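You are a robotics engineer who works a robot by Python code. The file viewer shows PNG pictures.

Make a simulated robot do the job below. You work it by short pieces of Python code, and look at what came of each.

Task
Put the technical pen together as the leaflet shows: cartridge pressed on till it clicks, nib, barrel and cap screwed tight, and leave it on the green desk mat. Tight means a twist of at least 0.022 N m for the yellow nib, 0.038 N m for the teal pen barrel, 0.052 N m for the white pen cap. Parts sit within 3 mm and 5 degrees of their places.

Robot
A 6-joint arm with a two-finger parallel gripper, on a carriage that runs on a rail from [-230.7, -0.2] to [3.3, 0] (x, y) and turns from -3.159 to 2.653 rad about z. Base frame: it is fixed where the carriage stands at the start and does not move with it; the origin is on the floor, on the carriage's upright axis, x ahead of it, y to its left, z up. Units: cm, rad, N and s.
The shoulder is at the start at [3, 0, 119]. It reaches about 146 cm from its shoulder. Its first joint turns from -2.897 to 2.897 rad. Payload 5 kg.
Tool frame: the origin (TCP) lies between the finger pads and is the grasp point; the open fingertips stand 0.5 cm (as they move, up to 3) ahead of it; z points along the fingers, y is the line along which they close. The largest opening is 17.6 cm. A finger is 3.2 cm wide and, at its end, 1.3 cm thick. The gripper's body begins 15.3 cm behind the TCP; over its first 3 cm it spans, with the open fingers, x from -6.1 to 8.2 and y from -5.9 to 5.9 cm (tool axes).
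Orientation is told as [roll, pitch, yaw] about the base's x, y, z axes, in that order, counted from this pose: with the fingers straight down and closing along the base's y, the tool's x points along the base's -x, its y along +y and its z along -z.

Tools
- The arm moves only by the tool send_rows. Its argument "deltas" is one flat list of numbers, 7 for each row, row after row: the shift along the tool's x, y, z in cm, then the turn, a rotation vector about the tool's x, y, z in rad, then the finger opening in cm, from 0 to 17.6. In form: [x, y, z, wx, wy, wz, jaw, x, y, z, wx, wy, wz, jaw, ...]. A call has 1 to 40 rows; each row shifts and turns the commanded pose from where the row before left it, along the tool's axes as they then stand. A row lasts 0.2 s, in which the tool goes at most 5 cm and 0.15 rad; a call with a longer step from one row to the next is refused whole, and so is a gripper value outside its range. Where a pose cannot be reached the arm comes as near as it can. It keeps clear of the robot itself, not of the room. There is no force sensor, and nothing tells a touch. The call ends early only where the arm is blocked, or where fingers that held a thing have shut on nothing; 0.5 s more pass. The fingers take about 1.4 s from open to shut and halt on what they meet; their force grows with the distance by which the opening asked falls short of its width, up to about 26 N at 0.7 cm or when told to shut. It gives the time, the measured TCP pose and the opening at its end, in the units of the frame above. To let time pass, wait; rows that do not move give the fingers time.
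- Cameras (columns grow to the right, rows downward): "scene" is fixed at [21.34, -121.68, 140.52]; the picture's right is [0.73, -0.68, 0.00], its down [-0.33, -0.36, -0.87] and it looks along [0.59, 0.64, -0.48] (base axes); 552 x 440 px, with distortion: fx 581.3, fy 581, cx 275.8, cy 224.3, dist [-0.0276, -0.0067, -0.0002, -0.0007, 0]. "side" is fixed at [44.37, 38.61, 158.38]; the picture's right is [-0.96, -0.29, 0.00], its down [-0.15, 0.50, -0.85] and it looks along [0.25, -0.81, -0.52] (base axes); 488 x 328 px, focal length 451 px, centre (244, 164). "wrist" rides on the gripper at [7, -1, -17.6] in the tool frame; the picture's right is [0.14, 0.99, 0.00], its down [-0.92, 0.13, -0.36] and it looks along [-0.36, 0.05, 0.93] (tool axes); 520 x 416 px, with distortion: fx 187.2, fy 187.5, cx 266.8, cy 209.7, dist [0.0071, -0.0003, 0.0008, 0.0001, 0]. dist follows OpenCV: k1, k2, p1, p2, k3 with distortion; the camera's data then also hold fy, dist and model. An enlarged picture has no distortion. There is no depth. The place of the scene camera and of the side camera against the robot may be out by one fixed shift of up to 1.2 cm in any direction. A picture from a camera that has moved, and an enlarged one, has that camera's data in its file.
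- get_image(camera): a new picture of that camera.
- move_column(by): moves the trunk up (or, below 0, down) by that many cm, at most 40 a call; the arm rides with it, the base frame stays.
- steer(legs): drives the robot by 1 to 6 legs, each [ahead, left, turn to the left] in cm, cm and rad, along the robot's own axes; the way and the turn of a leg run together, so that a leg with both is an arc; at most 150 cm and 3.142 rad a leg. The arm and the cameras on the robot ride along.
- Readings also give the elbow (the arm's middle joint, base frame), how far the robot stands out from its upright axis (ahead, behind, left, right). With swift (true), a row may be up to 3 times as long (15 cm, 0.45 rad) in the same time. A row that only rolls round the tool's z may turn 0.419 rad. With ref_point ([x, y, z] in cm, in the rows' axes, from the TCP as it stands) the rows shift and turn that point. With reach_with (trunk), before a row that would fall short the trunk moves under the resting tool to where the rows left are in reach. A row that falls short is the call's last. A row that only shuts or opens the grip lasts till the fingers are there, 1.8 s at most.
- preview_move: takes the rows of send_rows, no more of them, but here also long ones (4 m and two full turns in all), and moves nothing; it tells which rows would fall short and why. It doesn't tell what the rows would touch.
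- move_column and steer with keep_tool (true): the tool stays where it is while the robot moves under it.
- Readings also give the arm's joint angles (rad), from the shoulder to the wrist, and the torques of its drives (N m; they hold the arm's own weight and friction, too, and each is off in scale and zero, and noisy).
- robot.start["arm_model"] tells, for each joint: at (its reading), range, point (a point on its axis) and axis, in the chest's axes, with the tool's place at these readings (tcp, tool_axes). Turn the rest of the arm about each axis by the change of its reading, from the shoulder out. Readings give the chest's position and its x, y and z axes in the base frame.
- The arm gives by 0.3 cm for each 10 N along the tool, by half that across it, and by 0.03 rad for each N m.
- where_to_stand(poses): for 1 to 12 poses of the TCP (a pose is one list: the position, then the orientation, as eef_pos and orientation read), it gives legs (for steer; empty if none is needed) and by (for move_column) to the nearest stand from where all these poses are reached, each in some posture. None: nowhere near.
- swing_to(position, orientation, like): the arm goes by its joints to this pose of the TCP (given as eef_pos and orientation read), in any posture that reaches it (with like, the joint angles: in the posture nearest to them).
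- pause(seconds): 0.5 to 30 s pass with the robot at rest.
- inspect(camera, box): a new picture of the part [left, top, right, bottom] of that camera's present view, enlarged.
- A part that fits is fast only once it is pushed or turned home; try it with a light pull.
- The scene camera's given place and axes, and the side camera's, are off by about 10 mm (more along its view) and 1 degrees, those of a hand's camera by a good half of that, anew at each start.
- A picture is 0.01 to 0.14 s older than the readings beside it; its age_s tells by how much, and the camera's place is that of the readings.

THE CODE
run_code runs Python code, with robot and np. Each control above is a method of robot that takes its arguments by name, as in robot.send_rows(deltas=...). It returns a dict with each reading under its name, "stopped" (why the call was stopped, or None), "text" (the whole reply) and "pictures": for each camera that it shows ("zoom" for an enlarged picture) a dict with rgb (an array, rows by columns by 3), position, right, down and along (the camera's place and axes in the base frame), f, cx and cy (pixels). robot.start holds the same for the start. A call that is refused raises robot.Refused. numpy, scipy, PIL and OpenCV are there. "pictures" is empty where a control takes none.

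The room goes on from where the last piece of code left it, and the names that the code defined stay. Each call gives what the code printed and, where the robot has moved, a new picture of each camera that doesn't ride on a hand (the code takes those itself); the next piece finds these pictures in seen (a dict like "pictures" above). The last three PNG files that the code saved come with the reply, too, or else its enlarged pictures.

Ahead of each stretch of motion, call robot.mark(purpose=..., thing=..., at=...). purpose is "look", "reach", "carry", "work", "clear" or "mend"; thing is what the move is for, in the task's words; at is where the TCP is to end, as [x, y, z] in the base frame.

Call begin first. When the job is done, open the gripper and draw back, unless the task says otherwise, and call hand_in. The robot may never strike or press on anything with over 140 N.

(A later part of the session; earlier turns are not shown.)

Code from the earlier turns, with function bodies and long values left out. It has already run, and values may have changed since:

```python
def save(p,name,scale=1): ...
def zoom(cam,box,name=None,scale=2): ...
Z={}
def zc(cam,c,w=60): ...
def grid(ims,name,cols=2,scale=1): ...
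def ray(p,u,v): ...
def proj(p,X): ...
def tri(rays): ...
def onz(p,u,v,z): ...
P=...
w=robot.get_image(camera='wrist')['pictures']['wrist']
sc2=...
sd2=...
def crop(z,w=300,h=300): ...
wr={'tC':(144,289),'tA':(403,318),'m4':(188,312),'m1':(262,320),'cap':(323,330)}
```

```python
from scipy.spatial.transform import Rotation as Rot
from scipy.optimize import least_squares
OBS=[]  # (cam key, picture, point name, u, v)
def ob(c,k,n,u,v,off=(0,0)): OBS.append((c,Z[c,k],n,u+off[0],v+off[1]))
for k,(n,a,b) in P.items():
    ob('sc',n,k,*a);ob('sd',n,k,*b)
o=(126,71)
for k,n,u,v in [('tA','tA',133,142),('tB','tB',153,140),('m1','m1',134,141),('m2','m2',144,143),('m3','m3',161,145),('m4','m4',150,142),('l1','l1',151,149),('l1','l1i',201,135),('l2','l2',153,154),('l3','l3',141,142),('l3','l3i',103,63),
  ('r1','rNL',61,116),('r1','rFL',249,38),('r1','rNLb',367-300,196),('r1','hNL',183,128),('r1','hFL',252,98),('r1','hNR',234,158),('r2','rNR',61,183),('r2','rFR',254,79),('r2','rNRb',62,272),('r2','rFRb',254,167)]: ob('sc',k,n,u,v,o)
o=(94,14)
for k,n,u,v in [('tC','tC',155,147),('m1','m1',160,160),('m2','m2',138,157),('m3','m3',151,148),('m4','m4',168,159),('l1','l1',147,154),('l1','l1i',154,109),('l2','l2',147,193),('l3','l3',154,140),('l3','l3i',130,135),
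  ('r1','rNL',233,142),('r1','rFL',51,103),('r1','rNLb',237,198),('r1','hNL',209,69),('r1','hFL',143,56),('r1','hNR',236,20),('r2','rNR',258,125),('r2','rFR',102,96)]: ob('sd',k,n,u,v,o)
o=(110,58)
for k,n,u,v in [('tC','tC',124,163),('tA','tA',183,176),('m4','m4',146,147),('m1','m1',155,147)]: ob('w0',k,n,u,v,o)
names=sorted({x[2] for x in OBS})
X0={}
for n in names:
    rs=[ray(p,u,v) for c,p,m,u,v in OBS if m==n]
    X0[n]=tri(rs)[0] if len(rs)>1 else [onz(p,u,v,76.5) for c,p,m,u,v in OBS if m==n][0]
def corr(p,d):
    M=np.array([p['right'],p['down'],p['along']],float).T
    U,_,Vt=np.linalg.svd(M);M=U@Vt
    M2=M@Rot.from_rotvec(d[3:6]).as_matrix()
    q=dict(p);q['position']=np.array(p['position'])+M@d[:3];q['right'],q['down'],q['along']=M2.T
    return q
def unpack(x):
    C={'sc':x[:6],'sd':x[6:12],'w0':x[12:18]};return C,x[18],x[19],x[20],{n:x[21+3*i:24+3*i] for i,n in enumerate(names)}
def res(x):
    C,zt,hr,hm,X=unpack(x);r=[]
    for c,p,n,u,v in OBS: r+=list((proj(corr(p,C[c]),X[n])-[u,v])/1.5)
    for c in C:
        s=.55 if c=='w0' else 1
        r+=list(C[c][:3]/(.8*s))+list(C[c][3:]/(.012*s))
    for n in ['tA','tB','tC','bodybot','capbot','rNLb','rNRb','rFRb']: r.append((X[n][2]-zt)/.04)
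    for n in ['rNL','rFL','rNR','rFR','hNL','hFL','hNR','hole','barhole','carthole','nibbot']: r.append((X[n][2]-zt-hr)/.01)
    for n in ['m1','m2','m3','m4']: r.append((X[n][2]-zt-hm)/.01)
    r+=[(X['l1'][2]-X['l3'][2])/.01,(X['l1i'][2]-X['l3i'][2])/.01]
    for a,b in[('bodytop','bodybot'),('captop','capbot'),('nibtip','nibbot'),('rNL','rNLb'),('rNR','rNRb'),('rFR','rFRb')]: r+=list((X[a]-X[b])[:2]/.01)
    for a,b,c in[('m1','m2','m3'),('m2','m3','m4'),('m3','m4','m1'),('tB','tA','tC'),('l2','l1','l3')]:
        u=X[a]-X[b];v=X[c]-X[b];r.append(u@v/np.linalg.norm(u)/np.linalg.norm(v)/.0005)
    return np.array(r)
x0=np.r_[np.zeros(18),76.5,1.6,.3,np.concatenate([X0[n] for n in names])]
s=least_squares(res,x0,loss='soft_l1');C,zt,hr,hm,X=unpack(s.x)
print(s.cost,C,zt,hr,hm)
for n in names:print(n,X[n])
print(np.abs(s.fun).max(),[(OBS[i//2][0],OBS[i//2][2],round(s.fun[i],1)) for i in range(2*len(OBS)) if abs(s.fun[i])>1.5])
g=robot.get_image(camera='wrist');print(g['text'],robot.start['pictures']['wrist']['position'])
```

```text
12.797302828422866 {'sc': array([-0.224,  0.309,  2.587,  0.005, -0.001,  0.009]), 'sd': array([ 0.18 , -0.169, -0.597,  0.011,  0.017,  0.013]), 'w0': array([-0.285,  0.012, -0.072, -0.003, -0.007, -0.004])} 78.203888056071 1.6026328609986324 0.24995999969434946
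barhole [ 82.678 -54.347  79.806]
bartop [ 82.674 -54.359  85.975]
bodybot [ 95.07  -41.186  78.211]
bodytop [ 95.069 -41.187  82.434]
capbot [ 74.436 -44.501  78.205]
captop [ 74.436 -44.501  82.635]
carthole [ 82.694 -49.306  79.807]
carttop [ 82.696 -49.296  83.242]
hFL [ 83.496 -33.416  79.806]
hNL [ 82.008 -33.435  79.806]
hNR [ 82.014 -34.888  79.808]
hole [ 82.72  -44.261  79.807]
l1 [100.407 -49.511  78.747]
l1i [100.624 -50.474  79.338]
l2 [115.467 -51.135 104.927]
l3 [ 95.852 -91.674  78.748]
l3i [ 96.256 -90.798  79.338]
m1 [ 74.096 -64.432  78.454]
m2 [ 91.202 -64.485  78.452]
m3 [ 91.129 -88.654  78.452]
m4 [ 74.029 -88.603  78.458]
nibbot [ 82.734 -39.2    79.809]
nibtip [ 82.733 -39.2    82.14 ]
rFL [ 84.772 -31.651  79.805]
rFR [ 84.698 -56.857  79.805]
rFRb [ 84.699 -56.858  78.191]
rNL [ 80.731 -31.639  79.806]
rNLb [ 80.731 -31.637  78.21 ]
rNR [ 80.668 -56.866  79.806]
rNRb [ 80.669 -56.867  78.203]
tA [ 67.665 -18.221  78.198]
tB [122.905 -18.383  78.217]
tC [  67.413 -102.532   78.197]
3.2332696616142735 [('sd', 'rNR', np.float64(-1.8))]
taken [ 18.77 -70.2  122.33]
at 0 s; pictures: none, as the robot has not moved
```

```python
AM=robot.start['arm_model'];q0=np.array(AM['at']);RNG=np.array(AM['range'])
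def fk(q,chest=(0,0,119.)):
    R=np.eye(3);t=np.zeros(3)
    for i in range(7):
        a=np.array(AM['axis'][i],float)
        if np.linalg.norm(a)<.5: continue
        Ri=Rot.from_rotvec(a/np.linalg.norm(a)*(q[i]-q0[i])).as_matrix();p=np.array(AM['point'][i])
        t=t+R@(p-Ri@p);R=R@Ri
    return R@np.array(AM['tcp'])+t+chest, R@np.array(AM['tool_axes']).T
IDX=[0,1,3,4,5,6]
def ik(p,R,qi,chest=(0,0,119.)):
    def f(x):
        q=np.zeros(7);q[IDX]=x;a,B=fk(q,chest);return np.r_[a-p,30*Rot.from_matrix(R.T@B).as_rotvec()]
    s=least_squares(f,np.array(qi)[IDX],method='lm');q=np.zeros(7);q[IDX]=s.x;return q,np.linalg.norm(s.fun)
R0=np.diag([-1.,1,-1])
def Rof(o): return Rot.from_euler('xyz',o).as_matrix()@R0
def Oof(R): return Rot.from_matrix(R@R0).as_euler('xyz')
def Ryt(yaw,lean=0):
    # lean>0: the hand's body leans toward its camera side (+x of the tool)
    return Rof([0,0,yaw])@Rot.from_rotvec([0,-lean,0]).as_matrix()
d=np.radians
q=q0
for nm,pt,R in [('A pick',(95,-41,80),Ryt(d(90),d(-30))),('A lay',(91,-28,79),Ryt(d(90),d(60))),('mid',(91,-28,82),Ryt(d(90),d(0))),('B pick',(91,-28,79),Ryt(d(90),d(-80))),('B place',(82.7,-44.3,80.5),Ryt(d(90),d(10))),('nib',(82.7,-39.2,80.5),Ryt(d(135),0))]:
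    p=np.array(pt)-2.3*R[:,2];q,e=ik(p,R,q);print(nm,R[:,2],R[:,0],q,round(e,3))
print(robot.preview_move(deltas=[0,0,0,0,0,0,17.6]))
```

```text
A pick [-0.    -0.5   -0.866] [-0.    -0.866  0.5  ] [ 0.247  1.121  0.     1.3   -0.791  0.751 -1.218] 0.0
A lay [ 0.     0.866 -0.5  ] [-0.    -0.5   -0.866] [ 0.589  1.475  0.     0.721  0.809  1.668 -2.398] 0.0
mid [ 0.  0. -1.] [-0. -1.  0.] [ 0.308  1.014  0.     1.395 -0.     0.733 -1.879] 0.0
B pick [-0.    -0.985 -0.174] [-0.    -0.174  0.985] [-0.08   1.392  0.     1.323 -1.426  1.445 -0.429] 0.0
B place [ 0.     0.174 -0.985] [-0.    -0.985 -0.174] [ 0.565  1.061  0.     1.328  0.195  0.857 -2.271] 0.0
nib [ 0.  0. -1.] [ 0.707 -0.707  0.   ] [ 0.457  0.99   0.     1.502 -0.     0.649 -2.813] 0.0
{'stopped': None, 'text': 'every row is in reach', 'every row is in reach': '', 'pictures': {}}
at 0 s; pictures: scene, side
```

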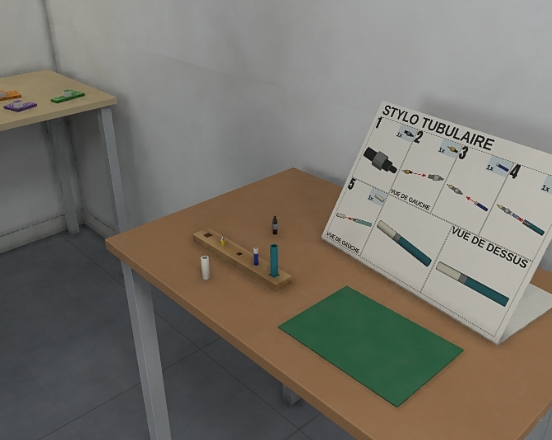

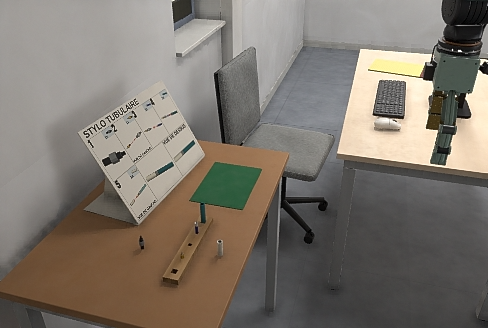

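```python
from scipy.spatial.transform import Slerp
CMD={'p':np.array([25.67,-69.25,104.69]),'R':R0.copy(),'g':17.6}
LOG=[]
def rows_for(poses):
    p,R=CMD['p'],CMD['R'];out=[]
    for p2,R2,g in poses:
        out.append(list(R.T@(np.array(p2)-p))+list(Rot.from_matrix(R.T@R2).as_rotvec())+[float(g)]);p,R=np.array(p2,float),R2
    return out
def report(r):
    Rm=Rof(r['orientation'])
    print('t',r['time_s'],'stopped',r['stopped'],'cmd',CMD['p'],'meas-cmd',np.array(r['eef_pos'])-CMD['p'],'rot',Rot.from_matrix(Rm@CMD['R'].T).as_rotvec(),'grip',r['grip_width'])
    print('  q',r['joint angles'],'tau',r['joint torques'],'chest',r['chest position'],'fk-cmd',fk(r['joint angles'],(0,0,r['chest position'][2]))[0]-CMD['p'])
def send(poses,quiet=False):
    global LAST
    rows=rows_for(poses);assert len(rows)<=40,len(rows)
    r=robot.send_rows(deltas=[float(v) for row in rows for v in row])
    CMD['p'],CMD['R'],CMD['g']=np.array(poses[-1][0],float),poses[-1][1].copy(),poses[-1][2]
    LAST=r;LOG.append((dict(CMD),{k:v for k,v in r.items() if k!='pictures'}))
    if not quiet: report(r)
    if r['stopped']: print(r['text'])
    return r
def path(way,v=4.0,w=0.125,blend=0.0,start=None,ramp=2.0):
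    # way: list of (p,R,g); flowing path with eased ends, corners rounded by 'blend' rows
    st=start or (CMD['p'],CMD['R'],CMD['g'])
    pts=[st]+[(np.array(p,float),R,g) for p,R,g in way]
    T=[0]
    for a,b in zip(pts,pts[1:]):
        T.append(T[-1]+max(np.linalg.norm(b[0]-a[0])/v,Rot.from_matrix(a[1].T@b[1]).magnitude()/w,1e-3))
    L=T[-1];rp=min(ramp,max(L,.5));n=max(1,int(np.ceil(L+rp)))
    tt=np.linspace(0,n,2001);vel=np.clip(np.minimum(tt,n-tt)/rp,0,1);ss=np.cumsum(vel);ss=ss/ss[-1]*L
    sl=Slerp(T,Rot.from_matrix([p[1] for p in pts]));PP=np.array([p[0] for p in pts]);G=[p[2] for p in pts]
    out=[]
    for i in range(1,n+1):
        s=min(L,np.interp(i,tt,ss));b=min(blend,s,L-s);sm=np.clip(s+np.linspace(-b,b,11),0,L)
        out.append((np.array([np.interp(sm,T,PP[:,k]).mean() for k in range(3)]),sl(sm).mean().as_matrix(),float(np.interp(s,T,G))))
    return out
def go(way,**k): return send(path(way,**k))
robot.mark(purpose='reach',thing='grey pen body',at=[95,-40,82.5])
r=go([((84,-42,98),Ryt(d(65),d(-12)),4.0)],v=4.8)
print(r['pictures'].keys())
W1=robot.get_image(camera='wrist')['pictures']['wrist'];save(W1,'a.png',2)
print(CMD['R'].T@(W1['position']-CMD['p']))
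POSE={'w0':(np.array([25.67,-69.25,104.69]),R0.copy()),'w1':(CMD['p'].copy(),CMD['R'].copy())}
```

```text
t 3.7 stopped None cmd [ 84. -42.  98.] meas-cmd [-0.01 -0.04 -0.06] rot [-0.001  0.     0.001] grip 4.02
  q [0.403, 0.867, 0.0, 1.408, -0.269, 0.892, -1.365] tau [-3.66, -71.07, -2.48, -19.14, 0.11, 0.16, 0.06] chest [-0.19, -0.03, 119.0] fk-cmd [-0.028  0.002 -0.001]
dict_keys([])
[  6.87   -1.029 -17.381]
at 4 s; pictures: scene, side, a.png
```

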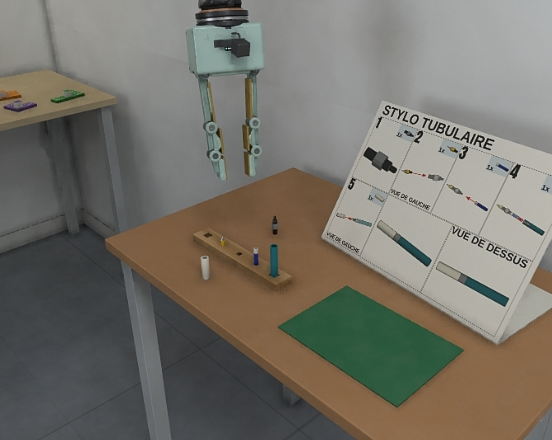

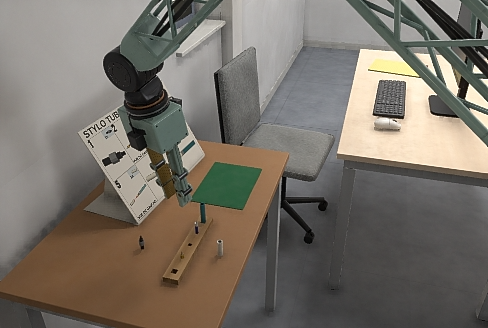

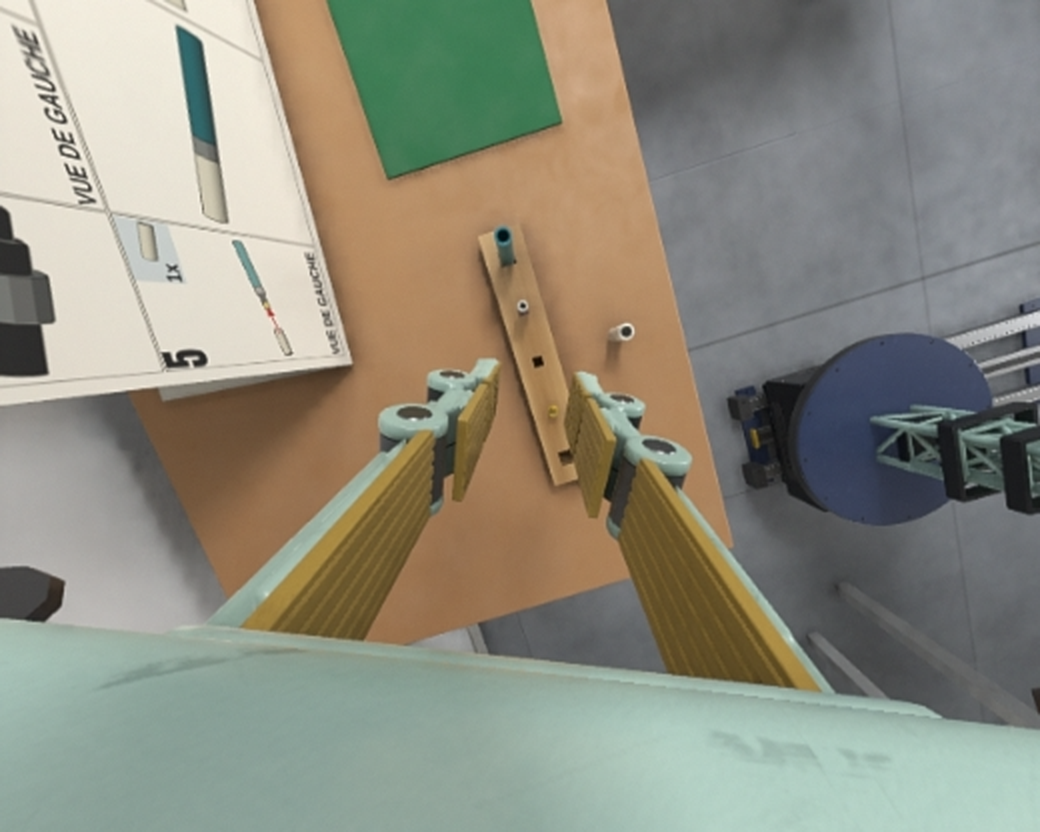

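```python
wr={'m1':(280,62),'m2':(194,89),'l1':(172,180),'r2':(251,122),'cart':(265,167),'cap':(311,166),'r1':(280,224)}
for k in wr: Z['w1',k]=zc('wrist',wr[k],64)
grid([Z['w1',k] for k in ['r2','cart','r1']]+[np.hstack([crop(Z['w1',a],260,300),crop(Z['w1',b],260,300)]) for a,b in[('m1','m2'),('l1','cap')]],'a.png',3)
Z['w1','f']=zc('wrist',(268,212),120)
Z['sc','f1']=zc('scene',(236,155),80);Z['sd','f1']=zc('side',(178,188),70)
grid([Z['w1','f'],Z['sc','f1']],'b.png',2,1.5);save(Z['sd','f1'],'c.png',2)
print(Z['w1','r2']['rgb'].shape)
```

```text
(417, 520, 3)
at 4 s; pictures: a.png, b.png, c.png
```

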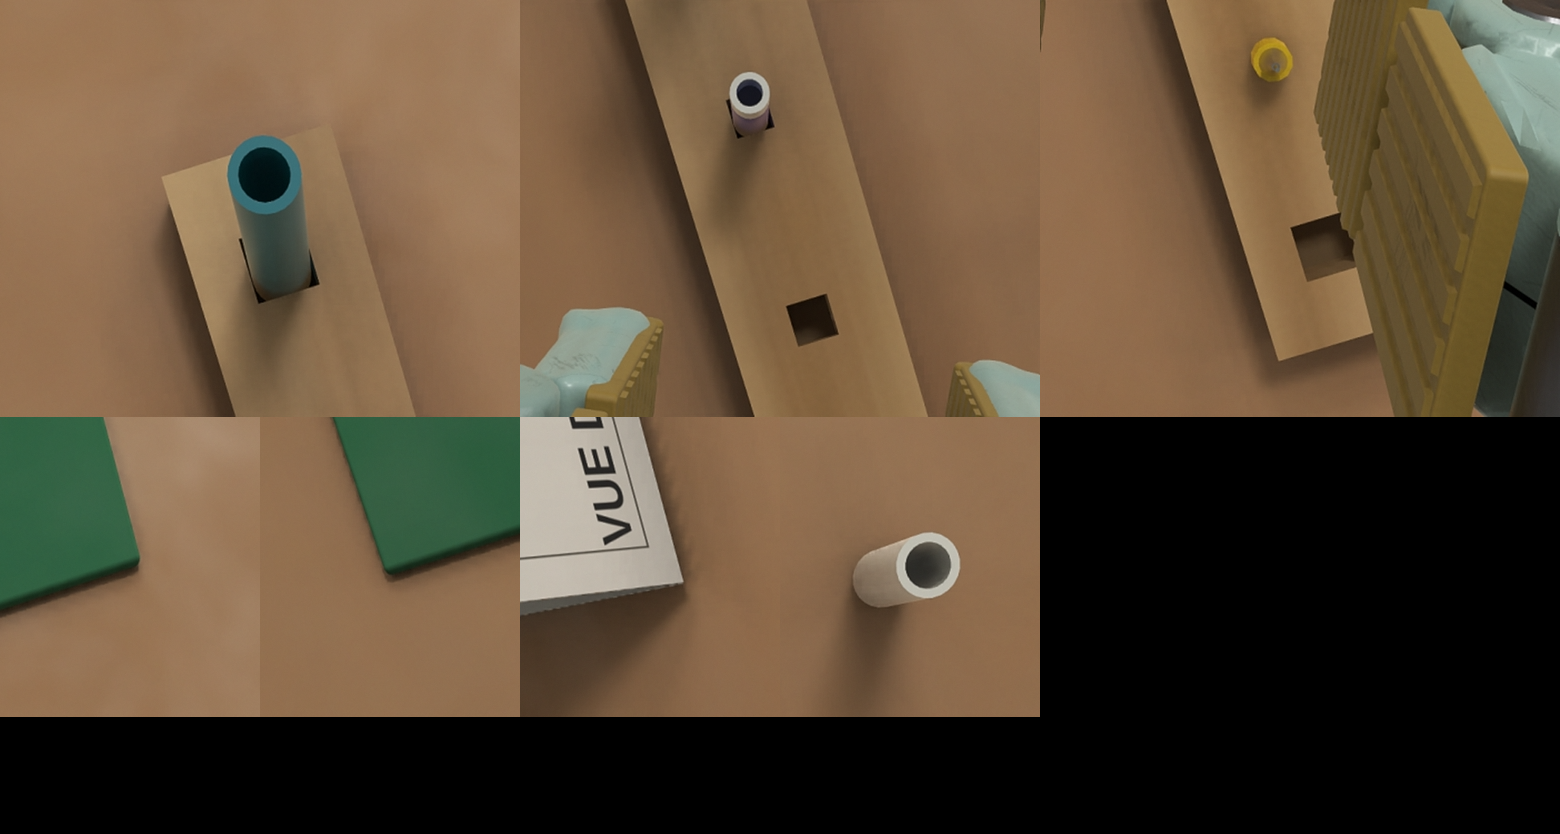

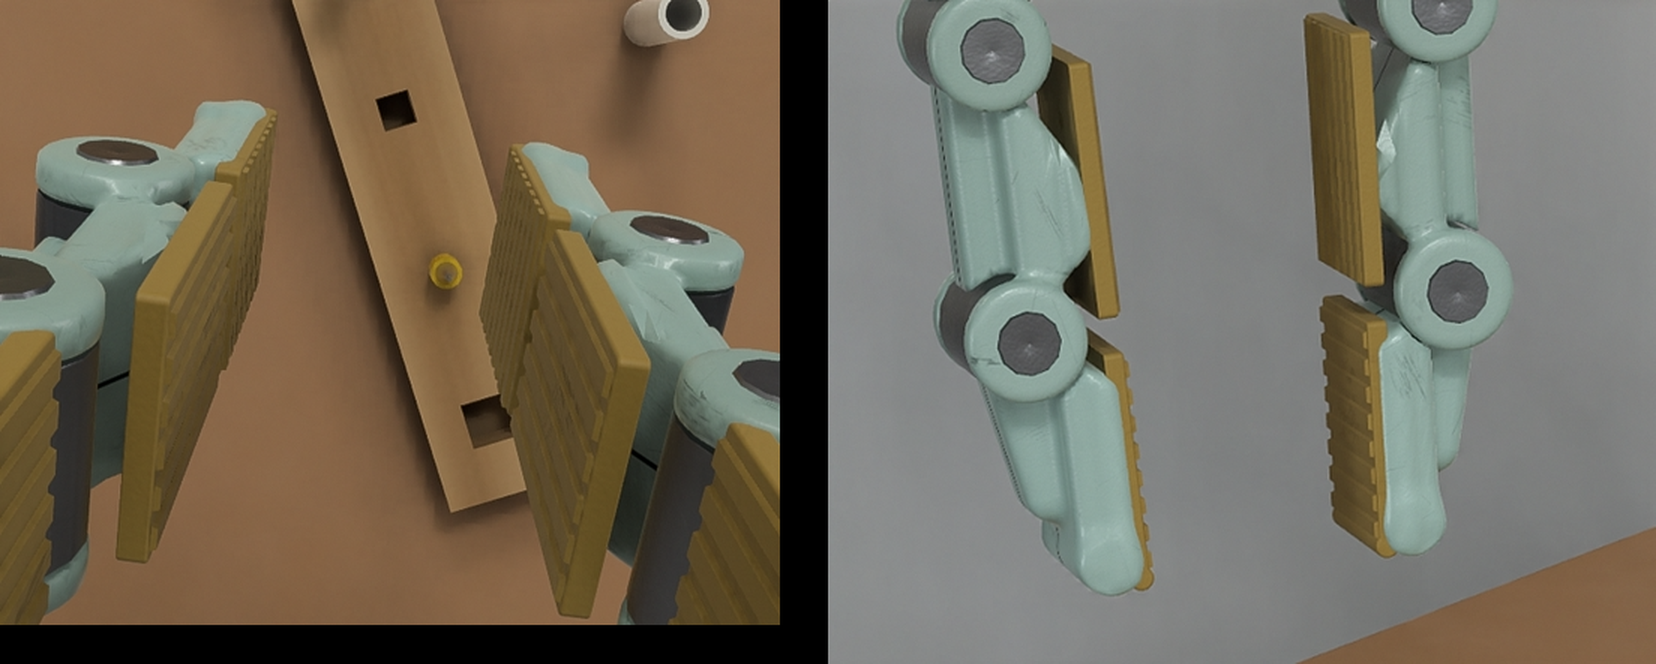

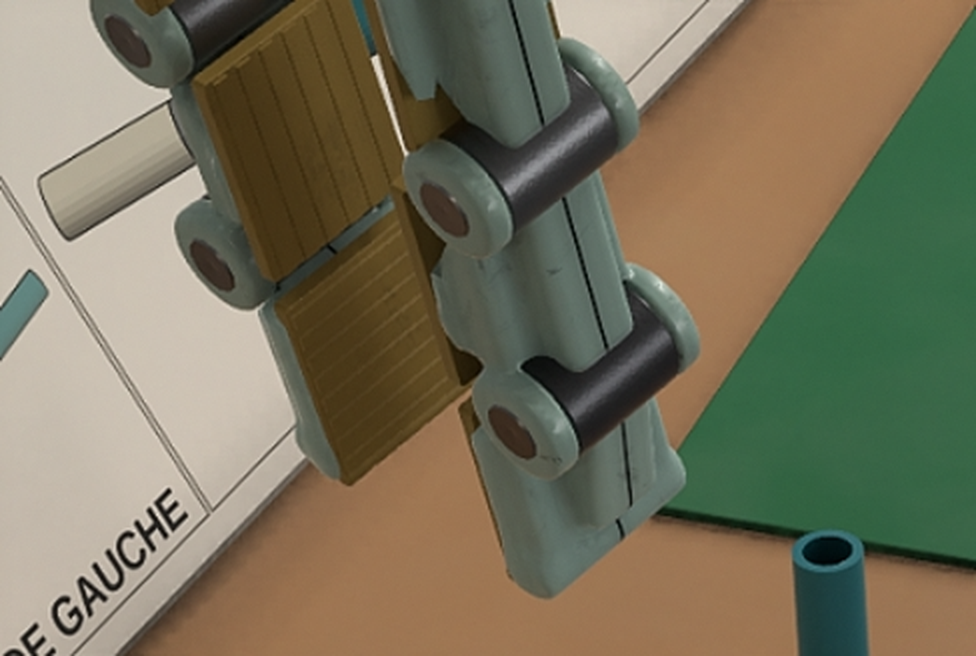

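```python
for k,n,u,v in [('r2','rFR',162,177),('r2','rNR',330,125),('r2','bartop',264.5,174.5),('cart','carttop',749.5-520,93),('cart','hole',812.5-520,320),('r1','rFL',1279-1040,361),('r1','hFL',1308-1040,281),('r1','nibtip',1276-1040,68)]: ob('w1',k,n,u,v)
o=(130,58)
for k,n,u,v in [('m1','m1',140,565-417),('m2','m2',387-260,573-417),('l1','l1',683-520,582-417),('l1','l1i',648-520,546-417),('cap','captop',928.5-780,565-417)]: ob('w1',k,n,u,v,o)
TOBS=[] # cam, picture, pose key, feature, sx, sy, u, v
def tob(c,k,pose,ft,sx,sy,u,v,sc=1,ox=0): TOBS.append((c,Z[c,k],pose,ft,sx,sy,u/sc-ox,v/sc))
for ft,sx,sy,u,v in [('k1',1,1,1029,343),('k1',1,-1,1458,290),('k2',1,1,993,51),('tip',1,-1,1381,556),('tip',1,1,1152,589),('tip',-1,-1,1334,523)]: tob('sc','f1','w1',ft,sx,sy,u,v,1.5,552)
for ft,sx,sy,u,v in [('k1',1,-1,118,151),('k1',1,1,669,228),('tip',1,-1,277,109),('tip',1,1,511,144),('tip',-1,1,480,316)]: tob('w1','f','w1',ft,sx,sy,u,v,1.5)
for ft,sx,sy,u,v in [('k1',-1,1,511,431),('k1',-1,-1,210,264),('k2',-1,1,443,209),('k2',-1,-1,127,36),('tip',-1,-1,348,487)]: tob('sd','f1','w1',ft,sx,sy,u,v,2)
for ft,sx,sy,u,v in [('k1',-1,1,425,478),('k1',-1,-1,364,68),('tip',-1,-1,337,264)]: tob('sd','f0','w0',ft,sx,sy,u,v,2)
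for ft,sx,sy,u,v in [('k1',1,-1,364,117),('tip',1,-1,678,78),('tip',-1,-1,681,266)]: tob('w0','fL','w0',ft,sx,sy,u,v,1.5)
for ft,sx,sy,u,v in [('k1',1,1,1192,136),('tip',1,1,906,22),('tip',-1,1,852,190)]: tob('w0','fR','w0',ft,sx,sy,u,v,1.5,520)
Mw=R0.T@np.array([w['right'],w['down'],w['along']]).T;U_,_,V_=np.linalg.svd(Mw);Mw=U_@V_;tw=np.array([7,-1,-17.6])
def wcam(p,pose):
    q=dict(p);q['position']=pose[0]+pose[1]@tw;q['right'],q['down'],q['along']=(pose[1]@Mw).T;return q
def bundle():
    global C,zt,hr,hm,X,TF,PD,names
    names=sorted({x[2] for x in OBS});tn=sorted({(x[2],x[3]) for x in TOBS});pn=sorted(POSE)
    def unpack(x):
        C={'sc':x[:6],'sd':x[6:12],'w':x[12:18]};i=21
        X={n:x[i+3*j:i+3*j+3] for j,n in enumerate(names)};i+=3*len(names)
        TF={n:x[i+3*j:i+3*j+3] for j,n in enumerate(tn)};i+=3*len(tn)
        PD={n:x[i+6*j:i+6*j+6] for j,n in enumerate(pn)}
        return C,x[18],x[19],x[20],X,TF,PD
    def res(x):
        C,zt,hr,hm,X,TF,PD=unpack(x);r=[]
        PS={n:(POSE[n][0]+PD[n][:3],Rot.from_rotvec(PD[n][3:]).as_matrix()@POSE[n][1]) for n in pn}
        cache={}
        def cam(c,p):
            if c not in cache: cache[c]=corr(wcam(p,PS[c]),C['w']) if c[0]=='w' else corr(p,C[c])
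            q=dict(cache[c]);q.update({k:p[k] for k in('f','cx','cy')});return q
        for c,p,n,u,v in OBS: r+=list((proj(cam(c,p),X[n])-[u,v])/(2 if n[0] in 'tm' else 1))
        for c,p,ps,ft,sx,sy,u,v in TOBS: r+=list((proj(cam(c,p),PS[ps][0]+PS[ps][1]@(TF[ps,ft]*[sx,sy,1]))-[u,v])/(2.5 if ft=='tip' else 1))
        for c in C:
            s=.5 if c=='w' else 1
            r+=list(C[c][:3]/(np.array([.8,.8,1.3])*s))+list(C[c][3:]/(.012*s))
        for n in pn: r+=list(PD[n][:3]/.03)+list(PD[n][3:]/.0008)
        for n in ['tA','tB','tC','bodybot','capbot','rNLb','rNRb','rFRb']: r.append((X[n][2]-zt)/.04)
        for n in ['rNL','rFL','rNR','rFR','hNL','hFL','hNR','hole','barhole','carthole','nibbot']: r.append((X[n][2]-zt-hr)/.01)
        for n in ['m1','m2','m3','m4']: r.append((X[n][2]-zt-hm)/.01)
        r+=[(X['l1'][2]-X['l3'][2])/.01,(X['l1i'][2]-X['l3i'][2])/.01]
        for a,b in[('bodytop','bodybot'),('captop','capbot'),('nibtip','nibbot'),('rNL','rNLb'),('rNR','rNRb'),('rFR','rFRb')]: r+=list((X[a]-X[b])[:2]/.01)
        for a,b,c in[('m1','m2','m3'),('m2','m3','m4'),('m3','m4','m1'),('tB','tA','tC'),('l2','l1','l3')]:
            u=X[a]-X[b];v=X[c]-X[b];r.append(u@v/np.linalg.norm(u)/np.linalg.norm(v)/.0005)
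        return np.array(r)
    x0=np.r_[C['sc'],C['sd'],C.get('w',np.zeros(6)),zt,hr,hm,np.concatenate([X[n] for n in names]),np.concatenate([TF.get(n,[1.6,9 if n[0]=='w0' else 3,0]) for n in tn]),np.zeros(6*len(pn))]
    s=least_squares(res,x0,method='lm');s=least_squares(res,s.x,loss='soft_l1',x_scale='jac',max_nfev=10)
    C,zt,hr,hm,X,TF,PD=unpack(s.x)
    sd=np.sqrt(np.diag(np.linalg.pinv(s.jac.T@s.jac)))
    print(s.cost,C,zt,hr,hm,'sd',sd[12:21]);print(TF);print(PD)
    AO=[(o[0],o[2]) for o in OBS]+[(o[0],)+o[2:6] for o in TOBS]
    print([(AO[i//2],round(float(s.fun[i]),1)) for i in range(2*len(AO)) if abs(s.fun[i])>1.7])
    for n in ['bodytop','captop','nibtip','hole','carttop','carthole','bartop','barhole','tA','rNL','rFR']:print(n,X[n],sd[21+3*names.index(n):][:3])
TF={}
import time;t=time.time();bundle();print(time.time()-t)
```

```text
28.821772074961693 {'sc': array([-0.465,  0.021,  3.402,  0.005, -0.003,  0.007]), 'sd': array([ 0.643, -0.019, -0.115,  0.011,  0.013,  0.012]), 'w': array([ 0.155,  0.861, -0.08 ,  0.004, -0.006, -0.006])} 78.4485803937059 1.594740397026515 0.2353576056030543 sd [0.031 0.154 0.393 0.001 0.001 0.001 0.38  0.021 0.03 ]
{('w0', 'k1'): array([ 1.732, 10.666, -4.41 ]), ('w0', 'tip'): array([ 1.597,  8.842, -0.004]), ('w1', 'k1'): array([ 1.755,  3.802, -1.963]), ('w1', 'k2'): array([ 1.744,  3.919, -6.96 ]), ('w1', 'tip'): array([1.616, 2.049, 2.574])}
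{'w0': array([ 0.001, -0.004,  0.002, -0.001, -0.   ,  0.   ]), 'w1': array([-0.001,  0.003, -0.002,  0.   ,  0.001, -0.   ])}
[(('sd', 'rNR'), -2.3), (('w1', 'm1'), -2.3), (('sd', 'w1', 'k2', -1, -1), 2.1)]
bodytop [ 94.737 -40.823  82.655] [0.064 0.087 0.382]
captop [ 74.261 -44.169  82.854] [0.044 0.075 0.383]
nibtip [ 82.484 -38.895  82.358] [0.05  0.082 0.382]
hole [ 82.487 -43.907  80.045] [0.052 0.078 0.38 ]
carttop [ 82.484 -48.9    83.454] [0.052 0.074 0.382]
carthole [ 82.48  -48.911  80.045] [0.054 0.075 0.38 ]
bartop [ 82.476 -53.919  86.169] [0.053 0.071 0.384]
barhole [ 82.482 -53.911  80.043] [0.057 0.073 0.38 ]
tA [ 67.467 -18.117  78.446] [0.073 0.134 0.382]
rNL [ 80.473 -31.392  80.042] [0.05  0.088 0.381]
rFR [ 84.493 -56.402  80.043] [0.059 0.071 0.38 ]
2.3666117191314697
at 4 s; pictures: none, as the robot has not moved
```

```python
RA=Ryt(d(90),d(-30))
robot.mark(purpose='reach',thing='grey pen body',at=[94.74,-38.66,81.8])
r=go([((94.74,-36.16,86.13),RA,2.8)],v=3.5)
POSE['w2']=(CMD['p'].copy(),CMD['R'].copy())
def CAM(c,p):
    if c=='wrist': return corr(wcam(p,(CMD['p'],CMD['R'])),C['w'])
    return corr(p,C['sc' if c=='scene' else 'sd'])
def look(c,Xw,wd):
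    base=robot.start['pictures'][c];q=CAM(c,base);uv=proj(q,Xw)
    z=zc(c,[float(uv[0]),float(uv[1])],wd);q=CAM(c,z);q['raw']=z;return q
W2=robot.get_image(camera='wrist')['pictures']['wrist'];save(W2,'c.png',2)
L={}
for k,n in [('body',(X['bodytop']+X['bodybot'])/2),('l1',X['l1']),('m2',X['m2']),('r2',X['barhole']+[0,0,2]),('hole',X['hole']+[0,2,1]),('r1',X['hFL']),('cart',X['carttop']),('cap',X['captop'])]:
    L[k]=look('wrist',n,64);Z['w2',k]=L[k]['raw']
grid([L[k] for k in ['body','r2','hole','r1']]+[np.hstack([crop(L[a],260,300),crop(L[b],260,300)]) for a,b in[('l1','m2'),('cart','cap')]],'a.png',3)
Z['w2','f']=zc('wrist',(268,212),110);Z['sc','f2']=look('scene',CMD['p']-RA[:,2],70)['raw'];Z['sd','f2']=look('side',CMD['p']-RA[:,2],70)['raw']
grid([Z['w2','f'],Z['sc','f2'],Z['sd','f2']],'b.png',2,1.5)
```

```text
t 5.7 stopped None cmd [ 94.74 -36.16  86.13] meas-cmd [ 0.07  0.04 -0.12] rot [ 0.003  0.001 -0.003] grip 2.76
  q [0.209, 1.063, 0.0, 1.342, -0.764, 0.782, -1.211] tau [-2.49, -77.14, -1.49, -18.19, -0.66, 0.53, 0.11] chest [-0.18, -0.02, 119.0] fk-cmd [-0.021  0.119 -0.187]
at 6 s; pictures: scene, side, c.png, a.png, b.png
```

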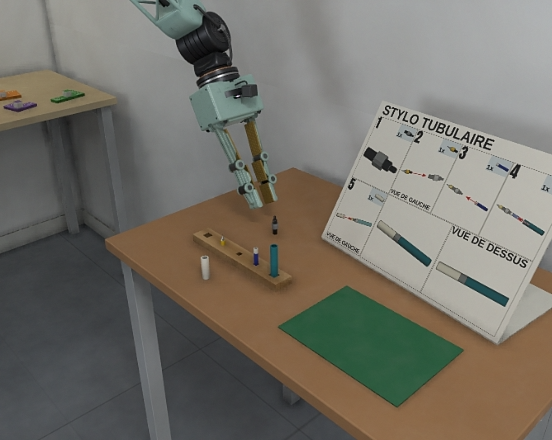

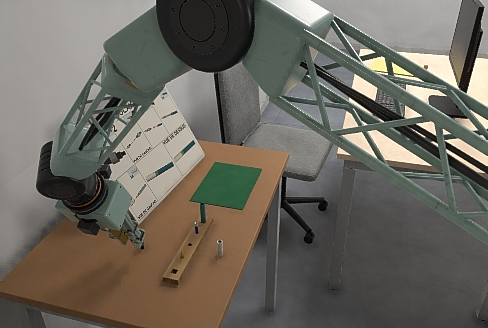

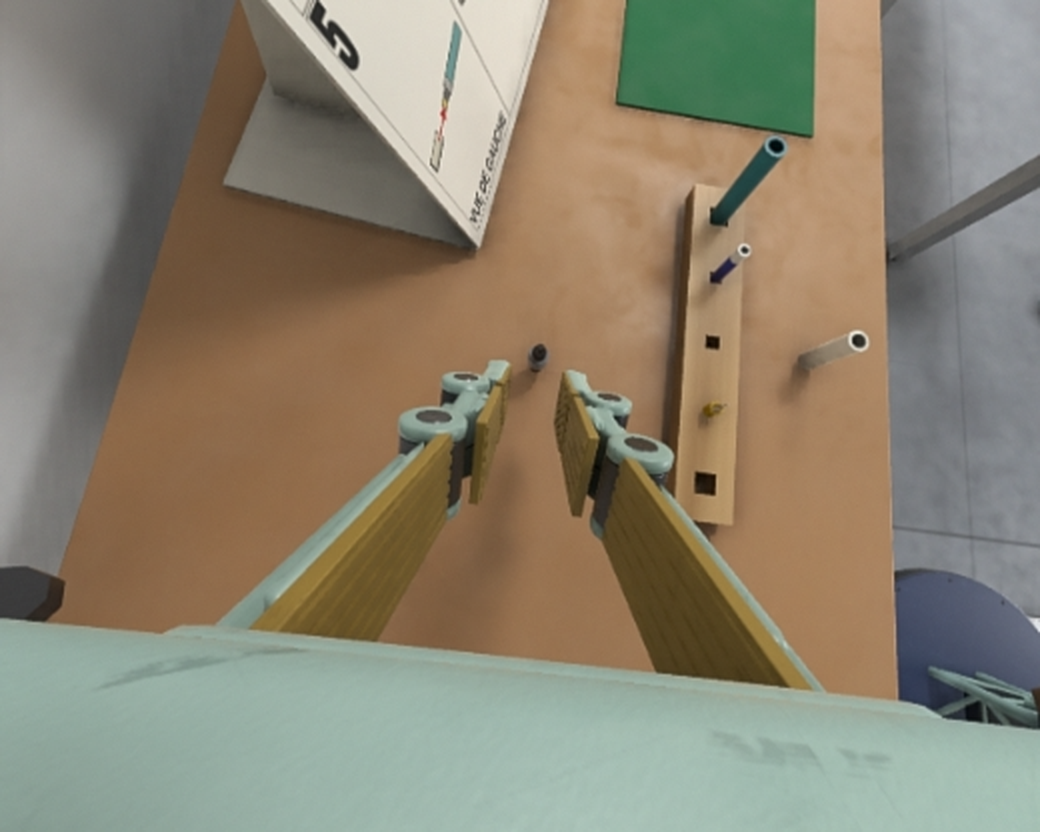

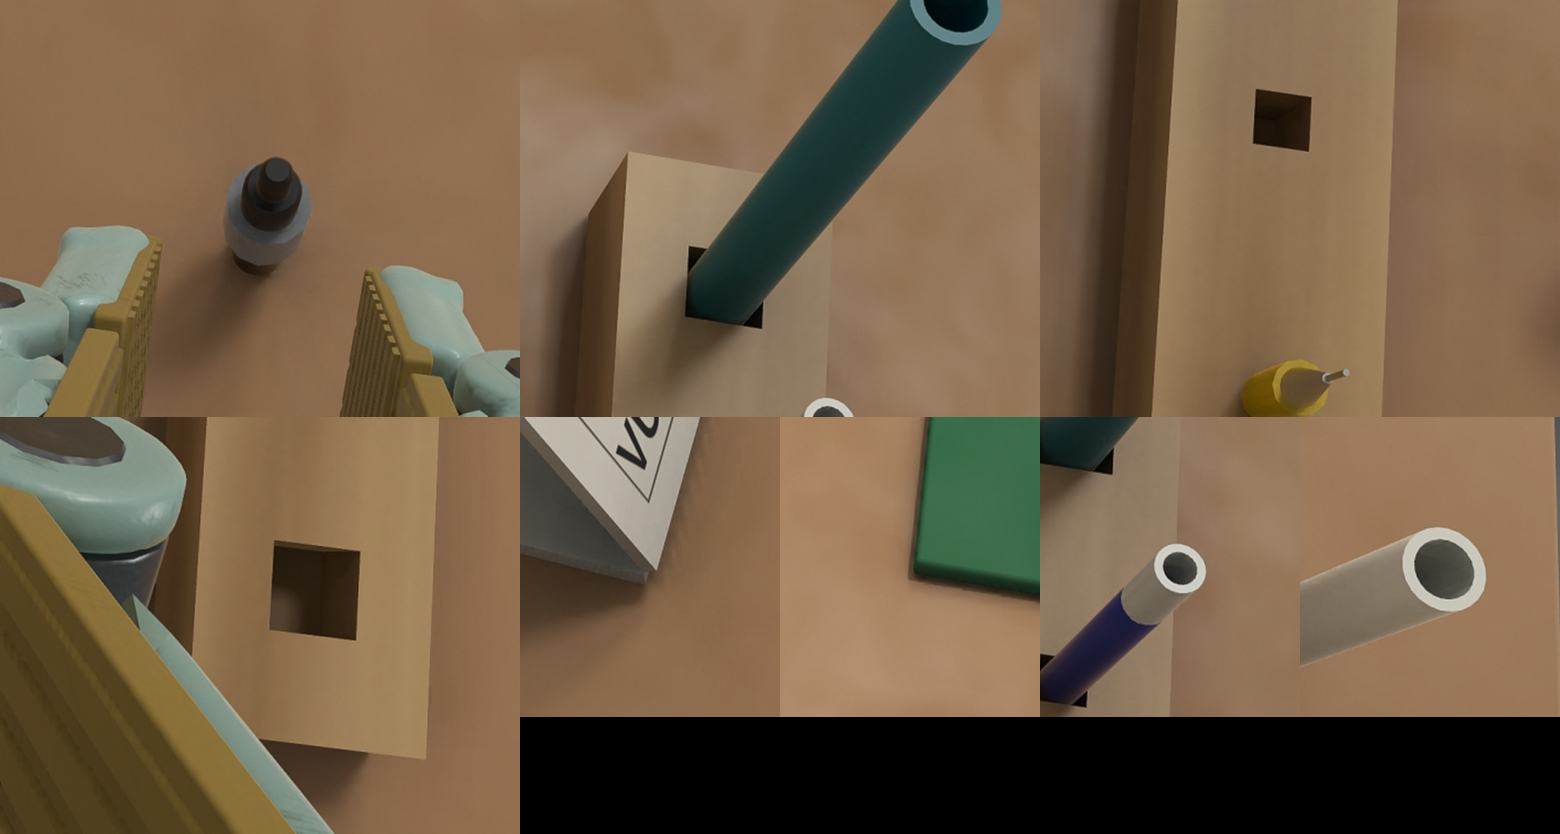

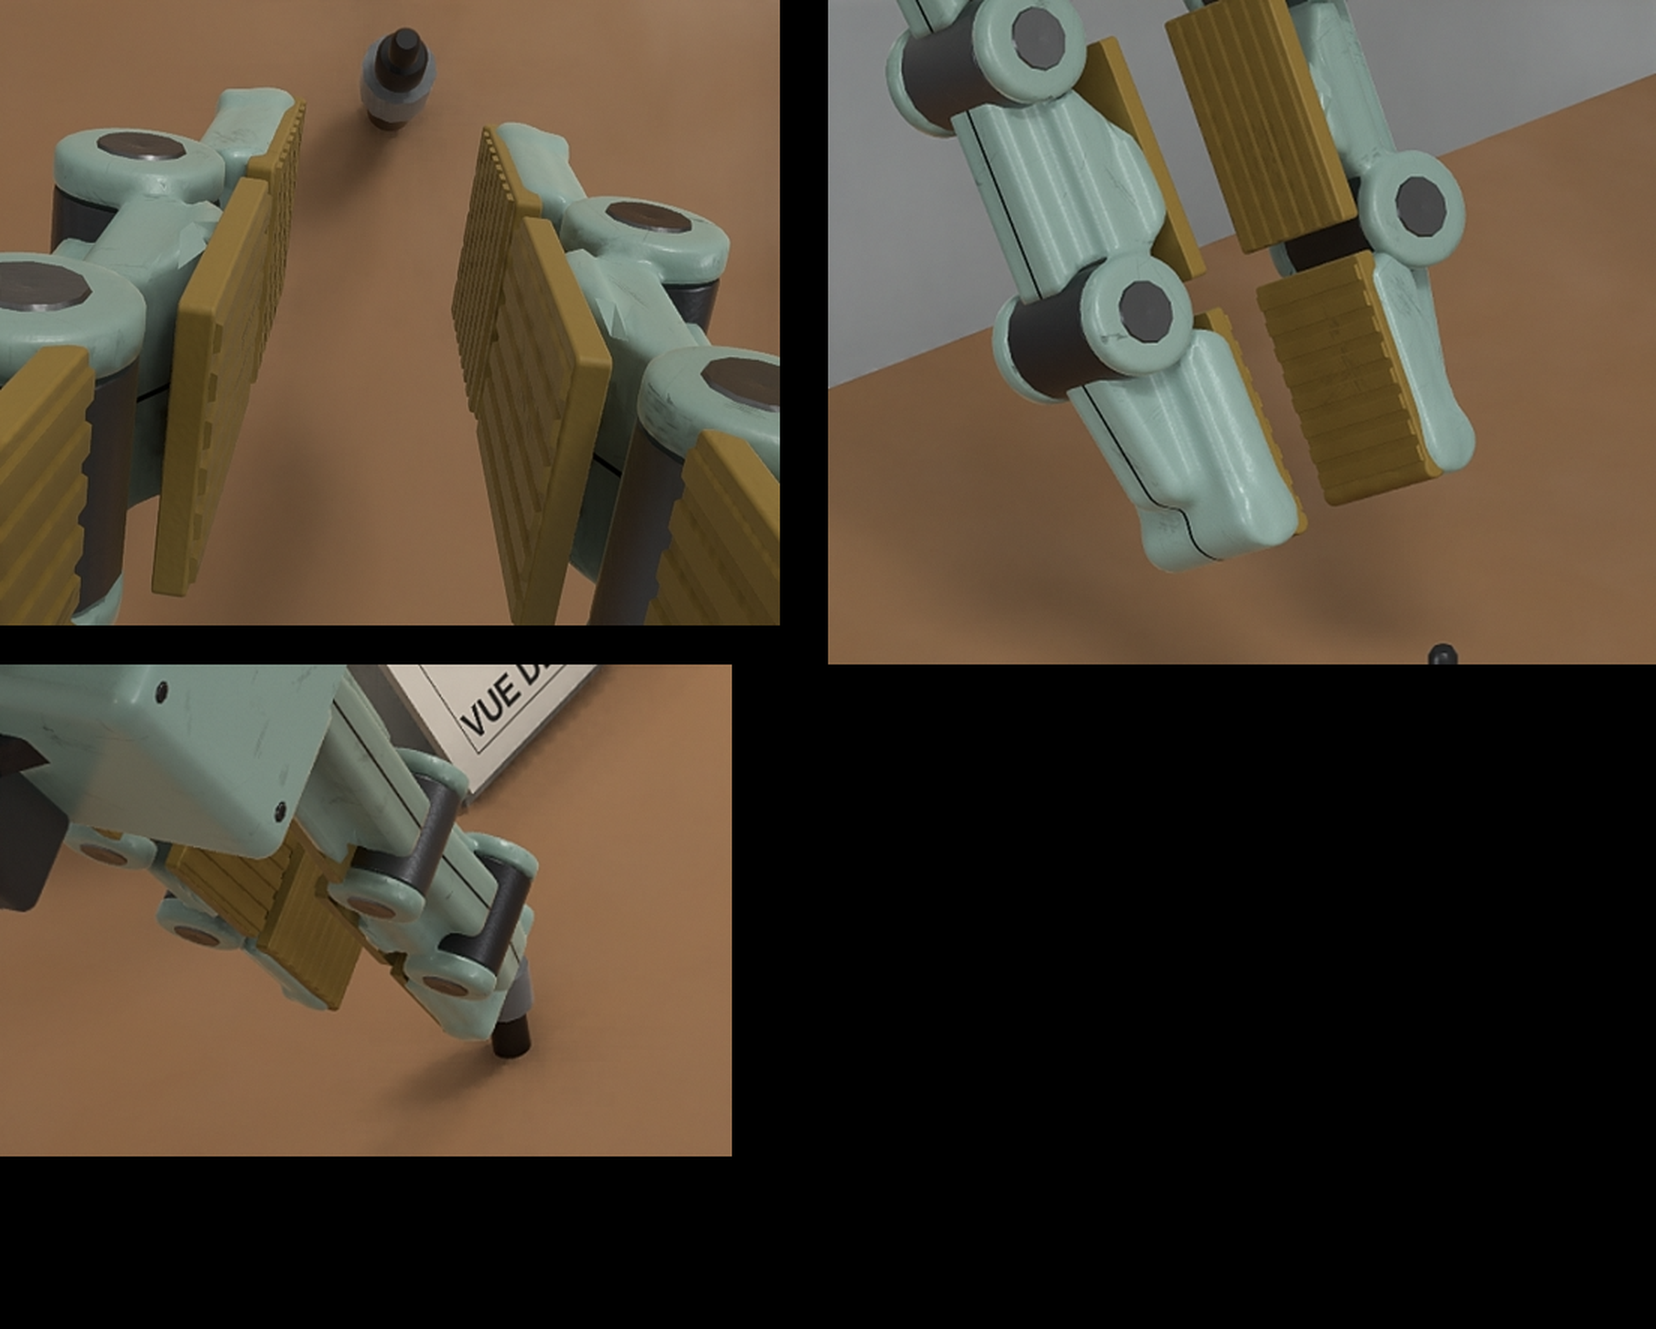

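```python
for k,n,u,v in [('body','bodytop',277.5,170),('r2','rFR',629-520,152),('hole','hole',1282.3-1040,120.3),('hole','nibtip',1346-1040,373),('r1','rNL',426,759-417),('r1','hFL',269.5,630-417),('r1','hNL',356.5,640.5-417),('r1','hNR',360.5,551-417)]: ob('w2',k,n,u,v)
o=(130,58)
for k,n,u,v in [('l1','l1',656-520,572-417),('l1','l1i',649-520,501-417),('m2','m2',914-780,573-417),('cart','carttop',1180-1040,568.5-417),('cap','captop',1444.5-1300,569.3-417)]: ob('w2',k,n,u,v,o)
for ft,sx,sy,u,v in [('k1',1,1,1145,312),('k1',1,-1,1421,207),('k2',1,1,1038,37),('tip',1,-1,1438,477),('tip',1,1,1305,533),('tip',-1,-1,1329,507)]: tob('sc','f2','w2',ft,sx,sy,u,v,1.5,552)
for ft,sx,sy,u,v in [('k1',1,-1,141,145),('k1',1,1,649,215),('tip',1,-1,305,100),('tip',1,1,484,126),('tip',-1,1,451,316)]: tob('w2','f','w2',ft,sx,sy,u,v,1.5)
for ft,sx,sy,u,v in [('k1',-1,1,445,983),('k1',-1,-1,196,933),('k2',-1,1,371,905),('k2',-1,-1,103,854),('tip',-1,-1,336,1011)]: tob('sd','f2','w2',ft,sx,sy,u,v-664.5,1.5)
def meas(r):
    a,B=fk(r['joint angles'],(0,0,r['chest position'][2]))
    return (np.array(r['eef_pos'])+a)/2,Rot.from_matrix([Rof(r['orientation']),B]).mean().as_matrix()
POSE['w1']=meas(LOG[0][1]);POSE['w2']=meas(LOG[1][1])
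bundle()
print(robot.get_image(camera='wrist').keys())
for k,W in[('w0',w),('w1',W1),('w2',W2)]:
    Rw=np.array([W['right'],W['down'],W['along']]).T@Mw.T
    print(k,W['position']-Rw@tw-POSE[k][0],Rot.from_matrix(Rw@POSE[k][1].T).as_rotvec())
```

```text
44.997988764739034 {'sc': array([-0.51 ,  0.659,  3.696,  0.004, -0.002,  0.008]), 'sd': array([0.652, 0.483, 0.442, 0.011, 0.014, 0.012]), 'w': array([ 0.161,  0.693,  0.512,  0.006, -0.006, -0.005])} 77.80783421865996 1.5918945448035813 0.22119689748784718 sd [0.025 0.06  0.146 0.001 0.001 0.001 0.141 0.021 0.03 ]
{('w0', 'k1'): array([ 1.706, 10.66 , -3.794]), ('w0', 'tip'): array([1.59 , 8.818, 0.577]), ('w1', 'k1'): array([ 1.733,  3.801, -1.335]), ('w1', 'k2'): array([ 1.73 ,  3.917, -6.324]), ('w1', 'tip'): array([1.608, 2.047, 3.192]), ('w2', 'k1'): array([ 1.71 ,  3.199, -1.396]), ('w2', 'k2'): array([ 1.698,  3.318, -6.425]), ('w2', 'tip'): array([1.578, 1.449, 3.124])}
{'w0': array([ 0.001, -0.011,  0.003, -0.   , -0.   , -0.   ]), 'w1': array([-0.01 ,  0.011, -0.035,  0.   ,  0.002, -0.   ]), 'w2': array([ 0.01 , -0.001,  0.03 , -0.   , -0.   ,  0.001])}
[(('sd', 'rNL'), -1.9), (('sd', 'rNR'), -2.5), (('w2', 'm2'), -3.4), (('sd', 'w1', 'k2', -1, -1), 2.2), (('w2', 'w2', 'tip', -1, 1), -2.0)]
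bodytop [ 94.629 -40.968  81.998] [0.032 0.062 0.14 ]
captop [ 74.17  -44.302  82.21 ] [0.027 0.053 0.143]
nibtip [ 82.39  -39.033  81.707] [0.027 0.057 0.141]
hole [ 82.385 -44.041  79.401] [0.028 0.056 0.14 ]
carttop [ 82.381 -49.033  82.807] [0.029 0.055 0.141]
carthole [ 82.375 -49.042  79.401] [0.032 0.057 0.14 ]
bartop [ 82.373 -54.044  85.515] [0.031 0.054 0.141]
barhole [ 82.373 -54.037  79.399] [0.036 0.057 0.14 ]
tA [ 67.4   -18.284  77.808] [0.067 0.107 0.146]
rNL [ 80.387 -31.544  79.398] [0.029 0.059 0.141]
rFR [ 84.372 -56.534  79.401] [0.035 0.056 0.14 ]
dict_keys(['stopped', 'text', 'taken', 'pictures'])
w0 [0.1   0.049 0.04 ] [ 0.  0. -0.]
w1 [ 0.079  0.094 -0.209] [ 0. -0. -0.]
w2 [ 0.027  0.021 -0.058] [ 0.001 -0.     0.   ]
at 6 s; pictures: none, as the robot has not moved
```

```python
def tip(g): return 3.19-0.058*((2.7-g/2)**2-0.49)
ax=X['bodybot'].copy();ax[2]=zt
tipc=ax+[0,0.836,1.1]
pA=tipc-tip(1.36)*RA[:,2];print(pA)
r=go([(pA,RA,2.8)],v=1.6)
def views(Xw,name='a.png',ws=50,ww=64):
    V=[look('scene',Xw,ws),look('side',Xw,ws*0.9),look('wrist',Xw,ww)];grid(V,name,3);return V
V=views(ax+[0,0,2])
```

```text
[ 94.63  -38.641  81.49 ]
t 7.3 stopped None cmd [ 94.63  -38.641  81.49 ] meas-cmd [0.11  0.171 0.1  ] rot [ 0.003  0.001 -0.003] grip 2.76
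  q [0.236, 1.121, 0.0, 1.316, -0.792, 0.747, -1.197] tau [-3.75, -78.6, -1.98, -17.41, -0.45, 0.46, 0.03] chest [-0.17, -0.04, 118.99] fk-cmd [-0.046  0.062 -0.147]
at 7 s; pictures: scene, side, a.png
```

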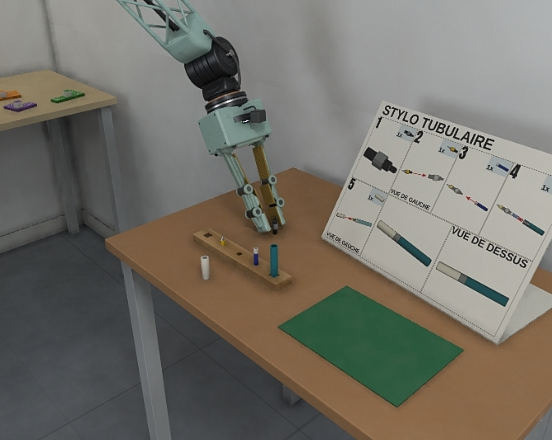

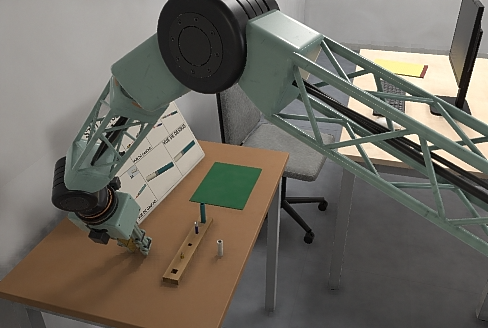

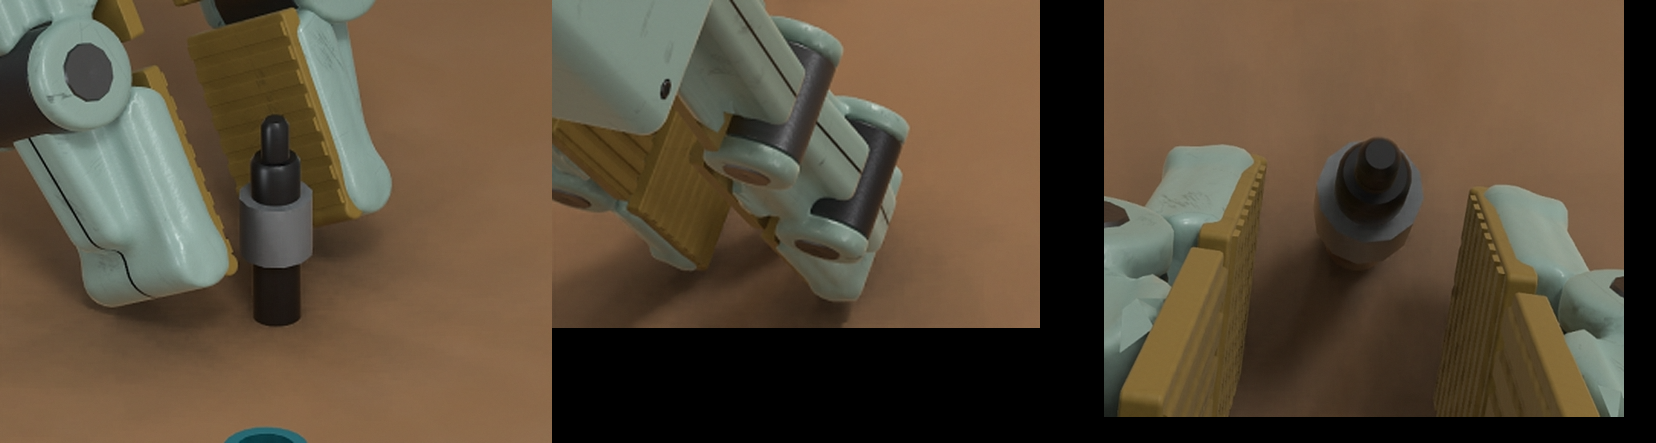

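```python
def k1(g): return np.array([1.72,1.81+g/2,-1.335+tip(g)-3.19])
def toolpos(obs,R=None):
    # obs: (view, u, v, tool point)
    R=meas(LAST)[1] if R is None else R
    rs=[]
    for q,u,v,t in obs:
        o,dd=ray(q,u,v);rs.append((o-R@np.array(t),dd))
    p,e=tri(rs);print('tool-cmd',p-CMD['p'],'err',np.array(e));return p,R
p,R=toolpos([(V[0],88,72,k1(2.76)),(V[1],816-552,249,k1(2.76)*[-1,1,1])])
print('top in tool',R.T@(X['bodytop']-p),'collar',R.T@(ax+[0,0,2]-p))
print('wrist says',onz(V[2],1378.5-1104,153.5,X['bodytop'][2])-X['bodytop'])
for sx in(1,-1):print(p+R@[1.6*sx,0,tip(1.36)]-ax)
```

```text
tool-cmd [ 0.029  0.072 -0.04 ] err [0.019 0.019]
top in tool [2.355 0.022 0.717] collar [1.266 0.017 2.617]
wrist says [-0.007 -0.084  0.   ]
[ 0.015 -0.471  1.85 ]
[0.022 2.306 0.259]
at 7 s; pictures: none, as the robot has not moved
```

```python
def grip(g,steps=None):
    gs=list(steps or [])+[g]
    return send([(CMD['p'],CMD['R'],x) for x in gs])
r=grip(0.5,[2.0])
V=views(ax+[0,0,2])
```

```text
t 8.2 stopped None cmd [ 94.63  -38.641  81.49 ] meas-cmd [0.1   0.151 0.11 ] rot [ 0.001 -0.001  0.004] grip 1.4
  q [0.236, 1.117, 0.0, 1.325, -0.805, 0.738, -1.19] tau [-4.26, -78.23, -0.36, -18.06, -0.42, 0.35, 0.33] chest [-0.18, -0.04, 118.99] fk-cmd [-0.055  0.016 -0.013]
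at 8 s; pictures: scene, side, a.png
```

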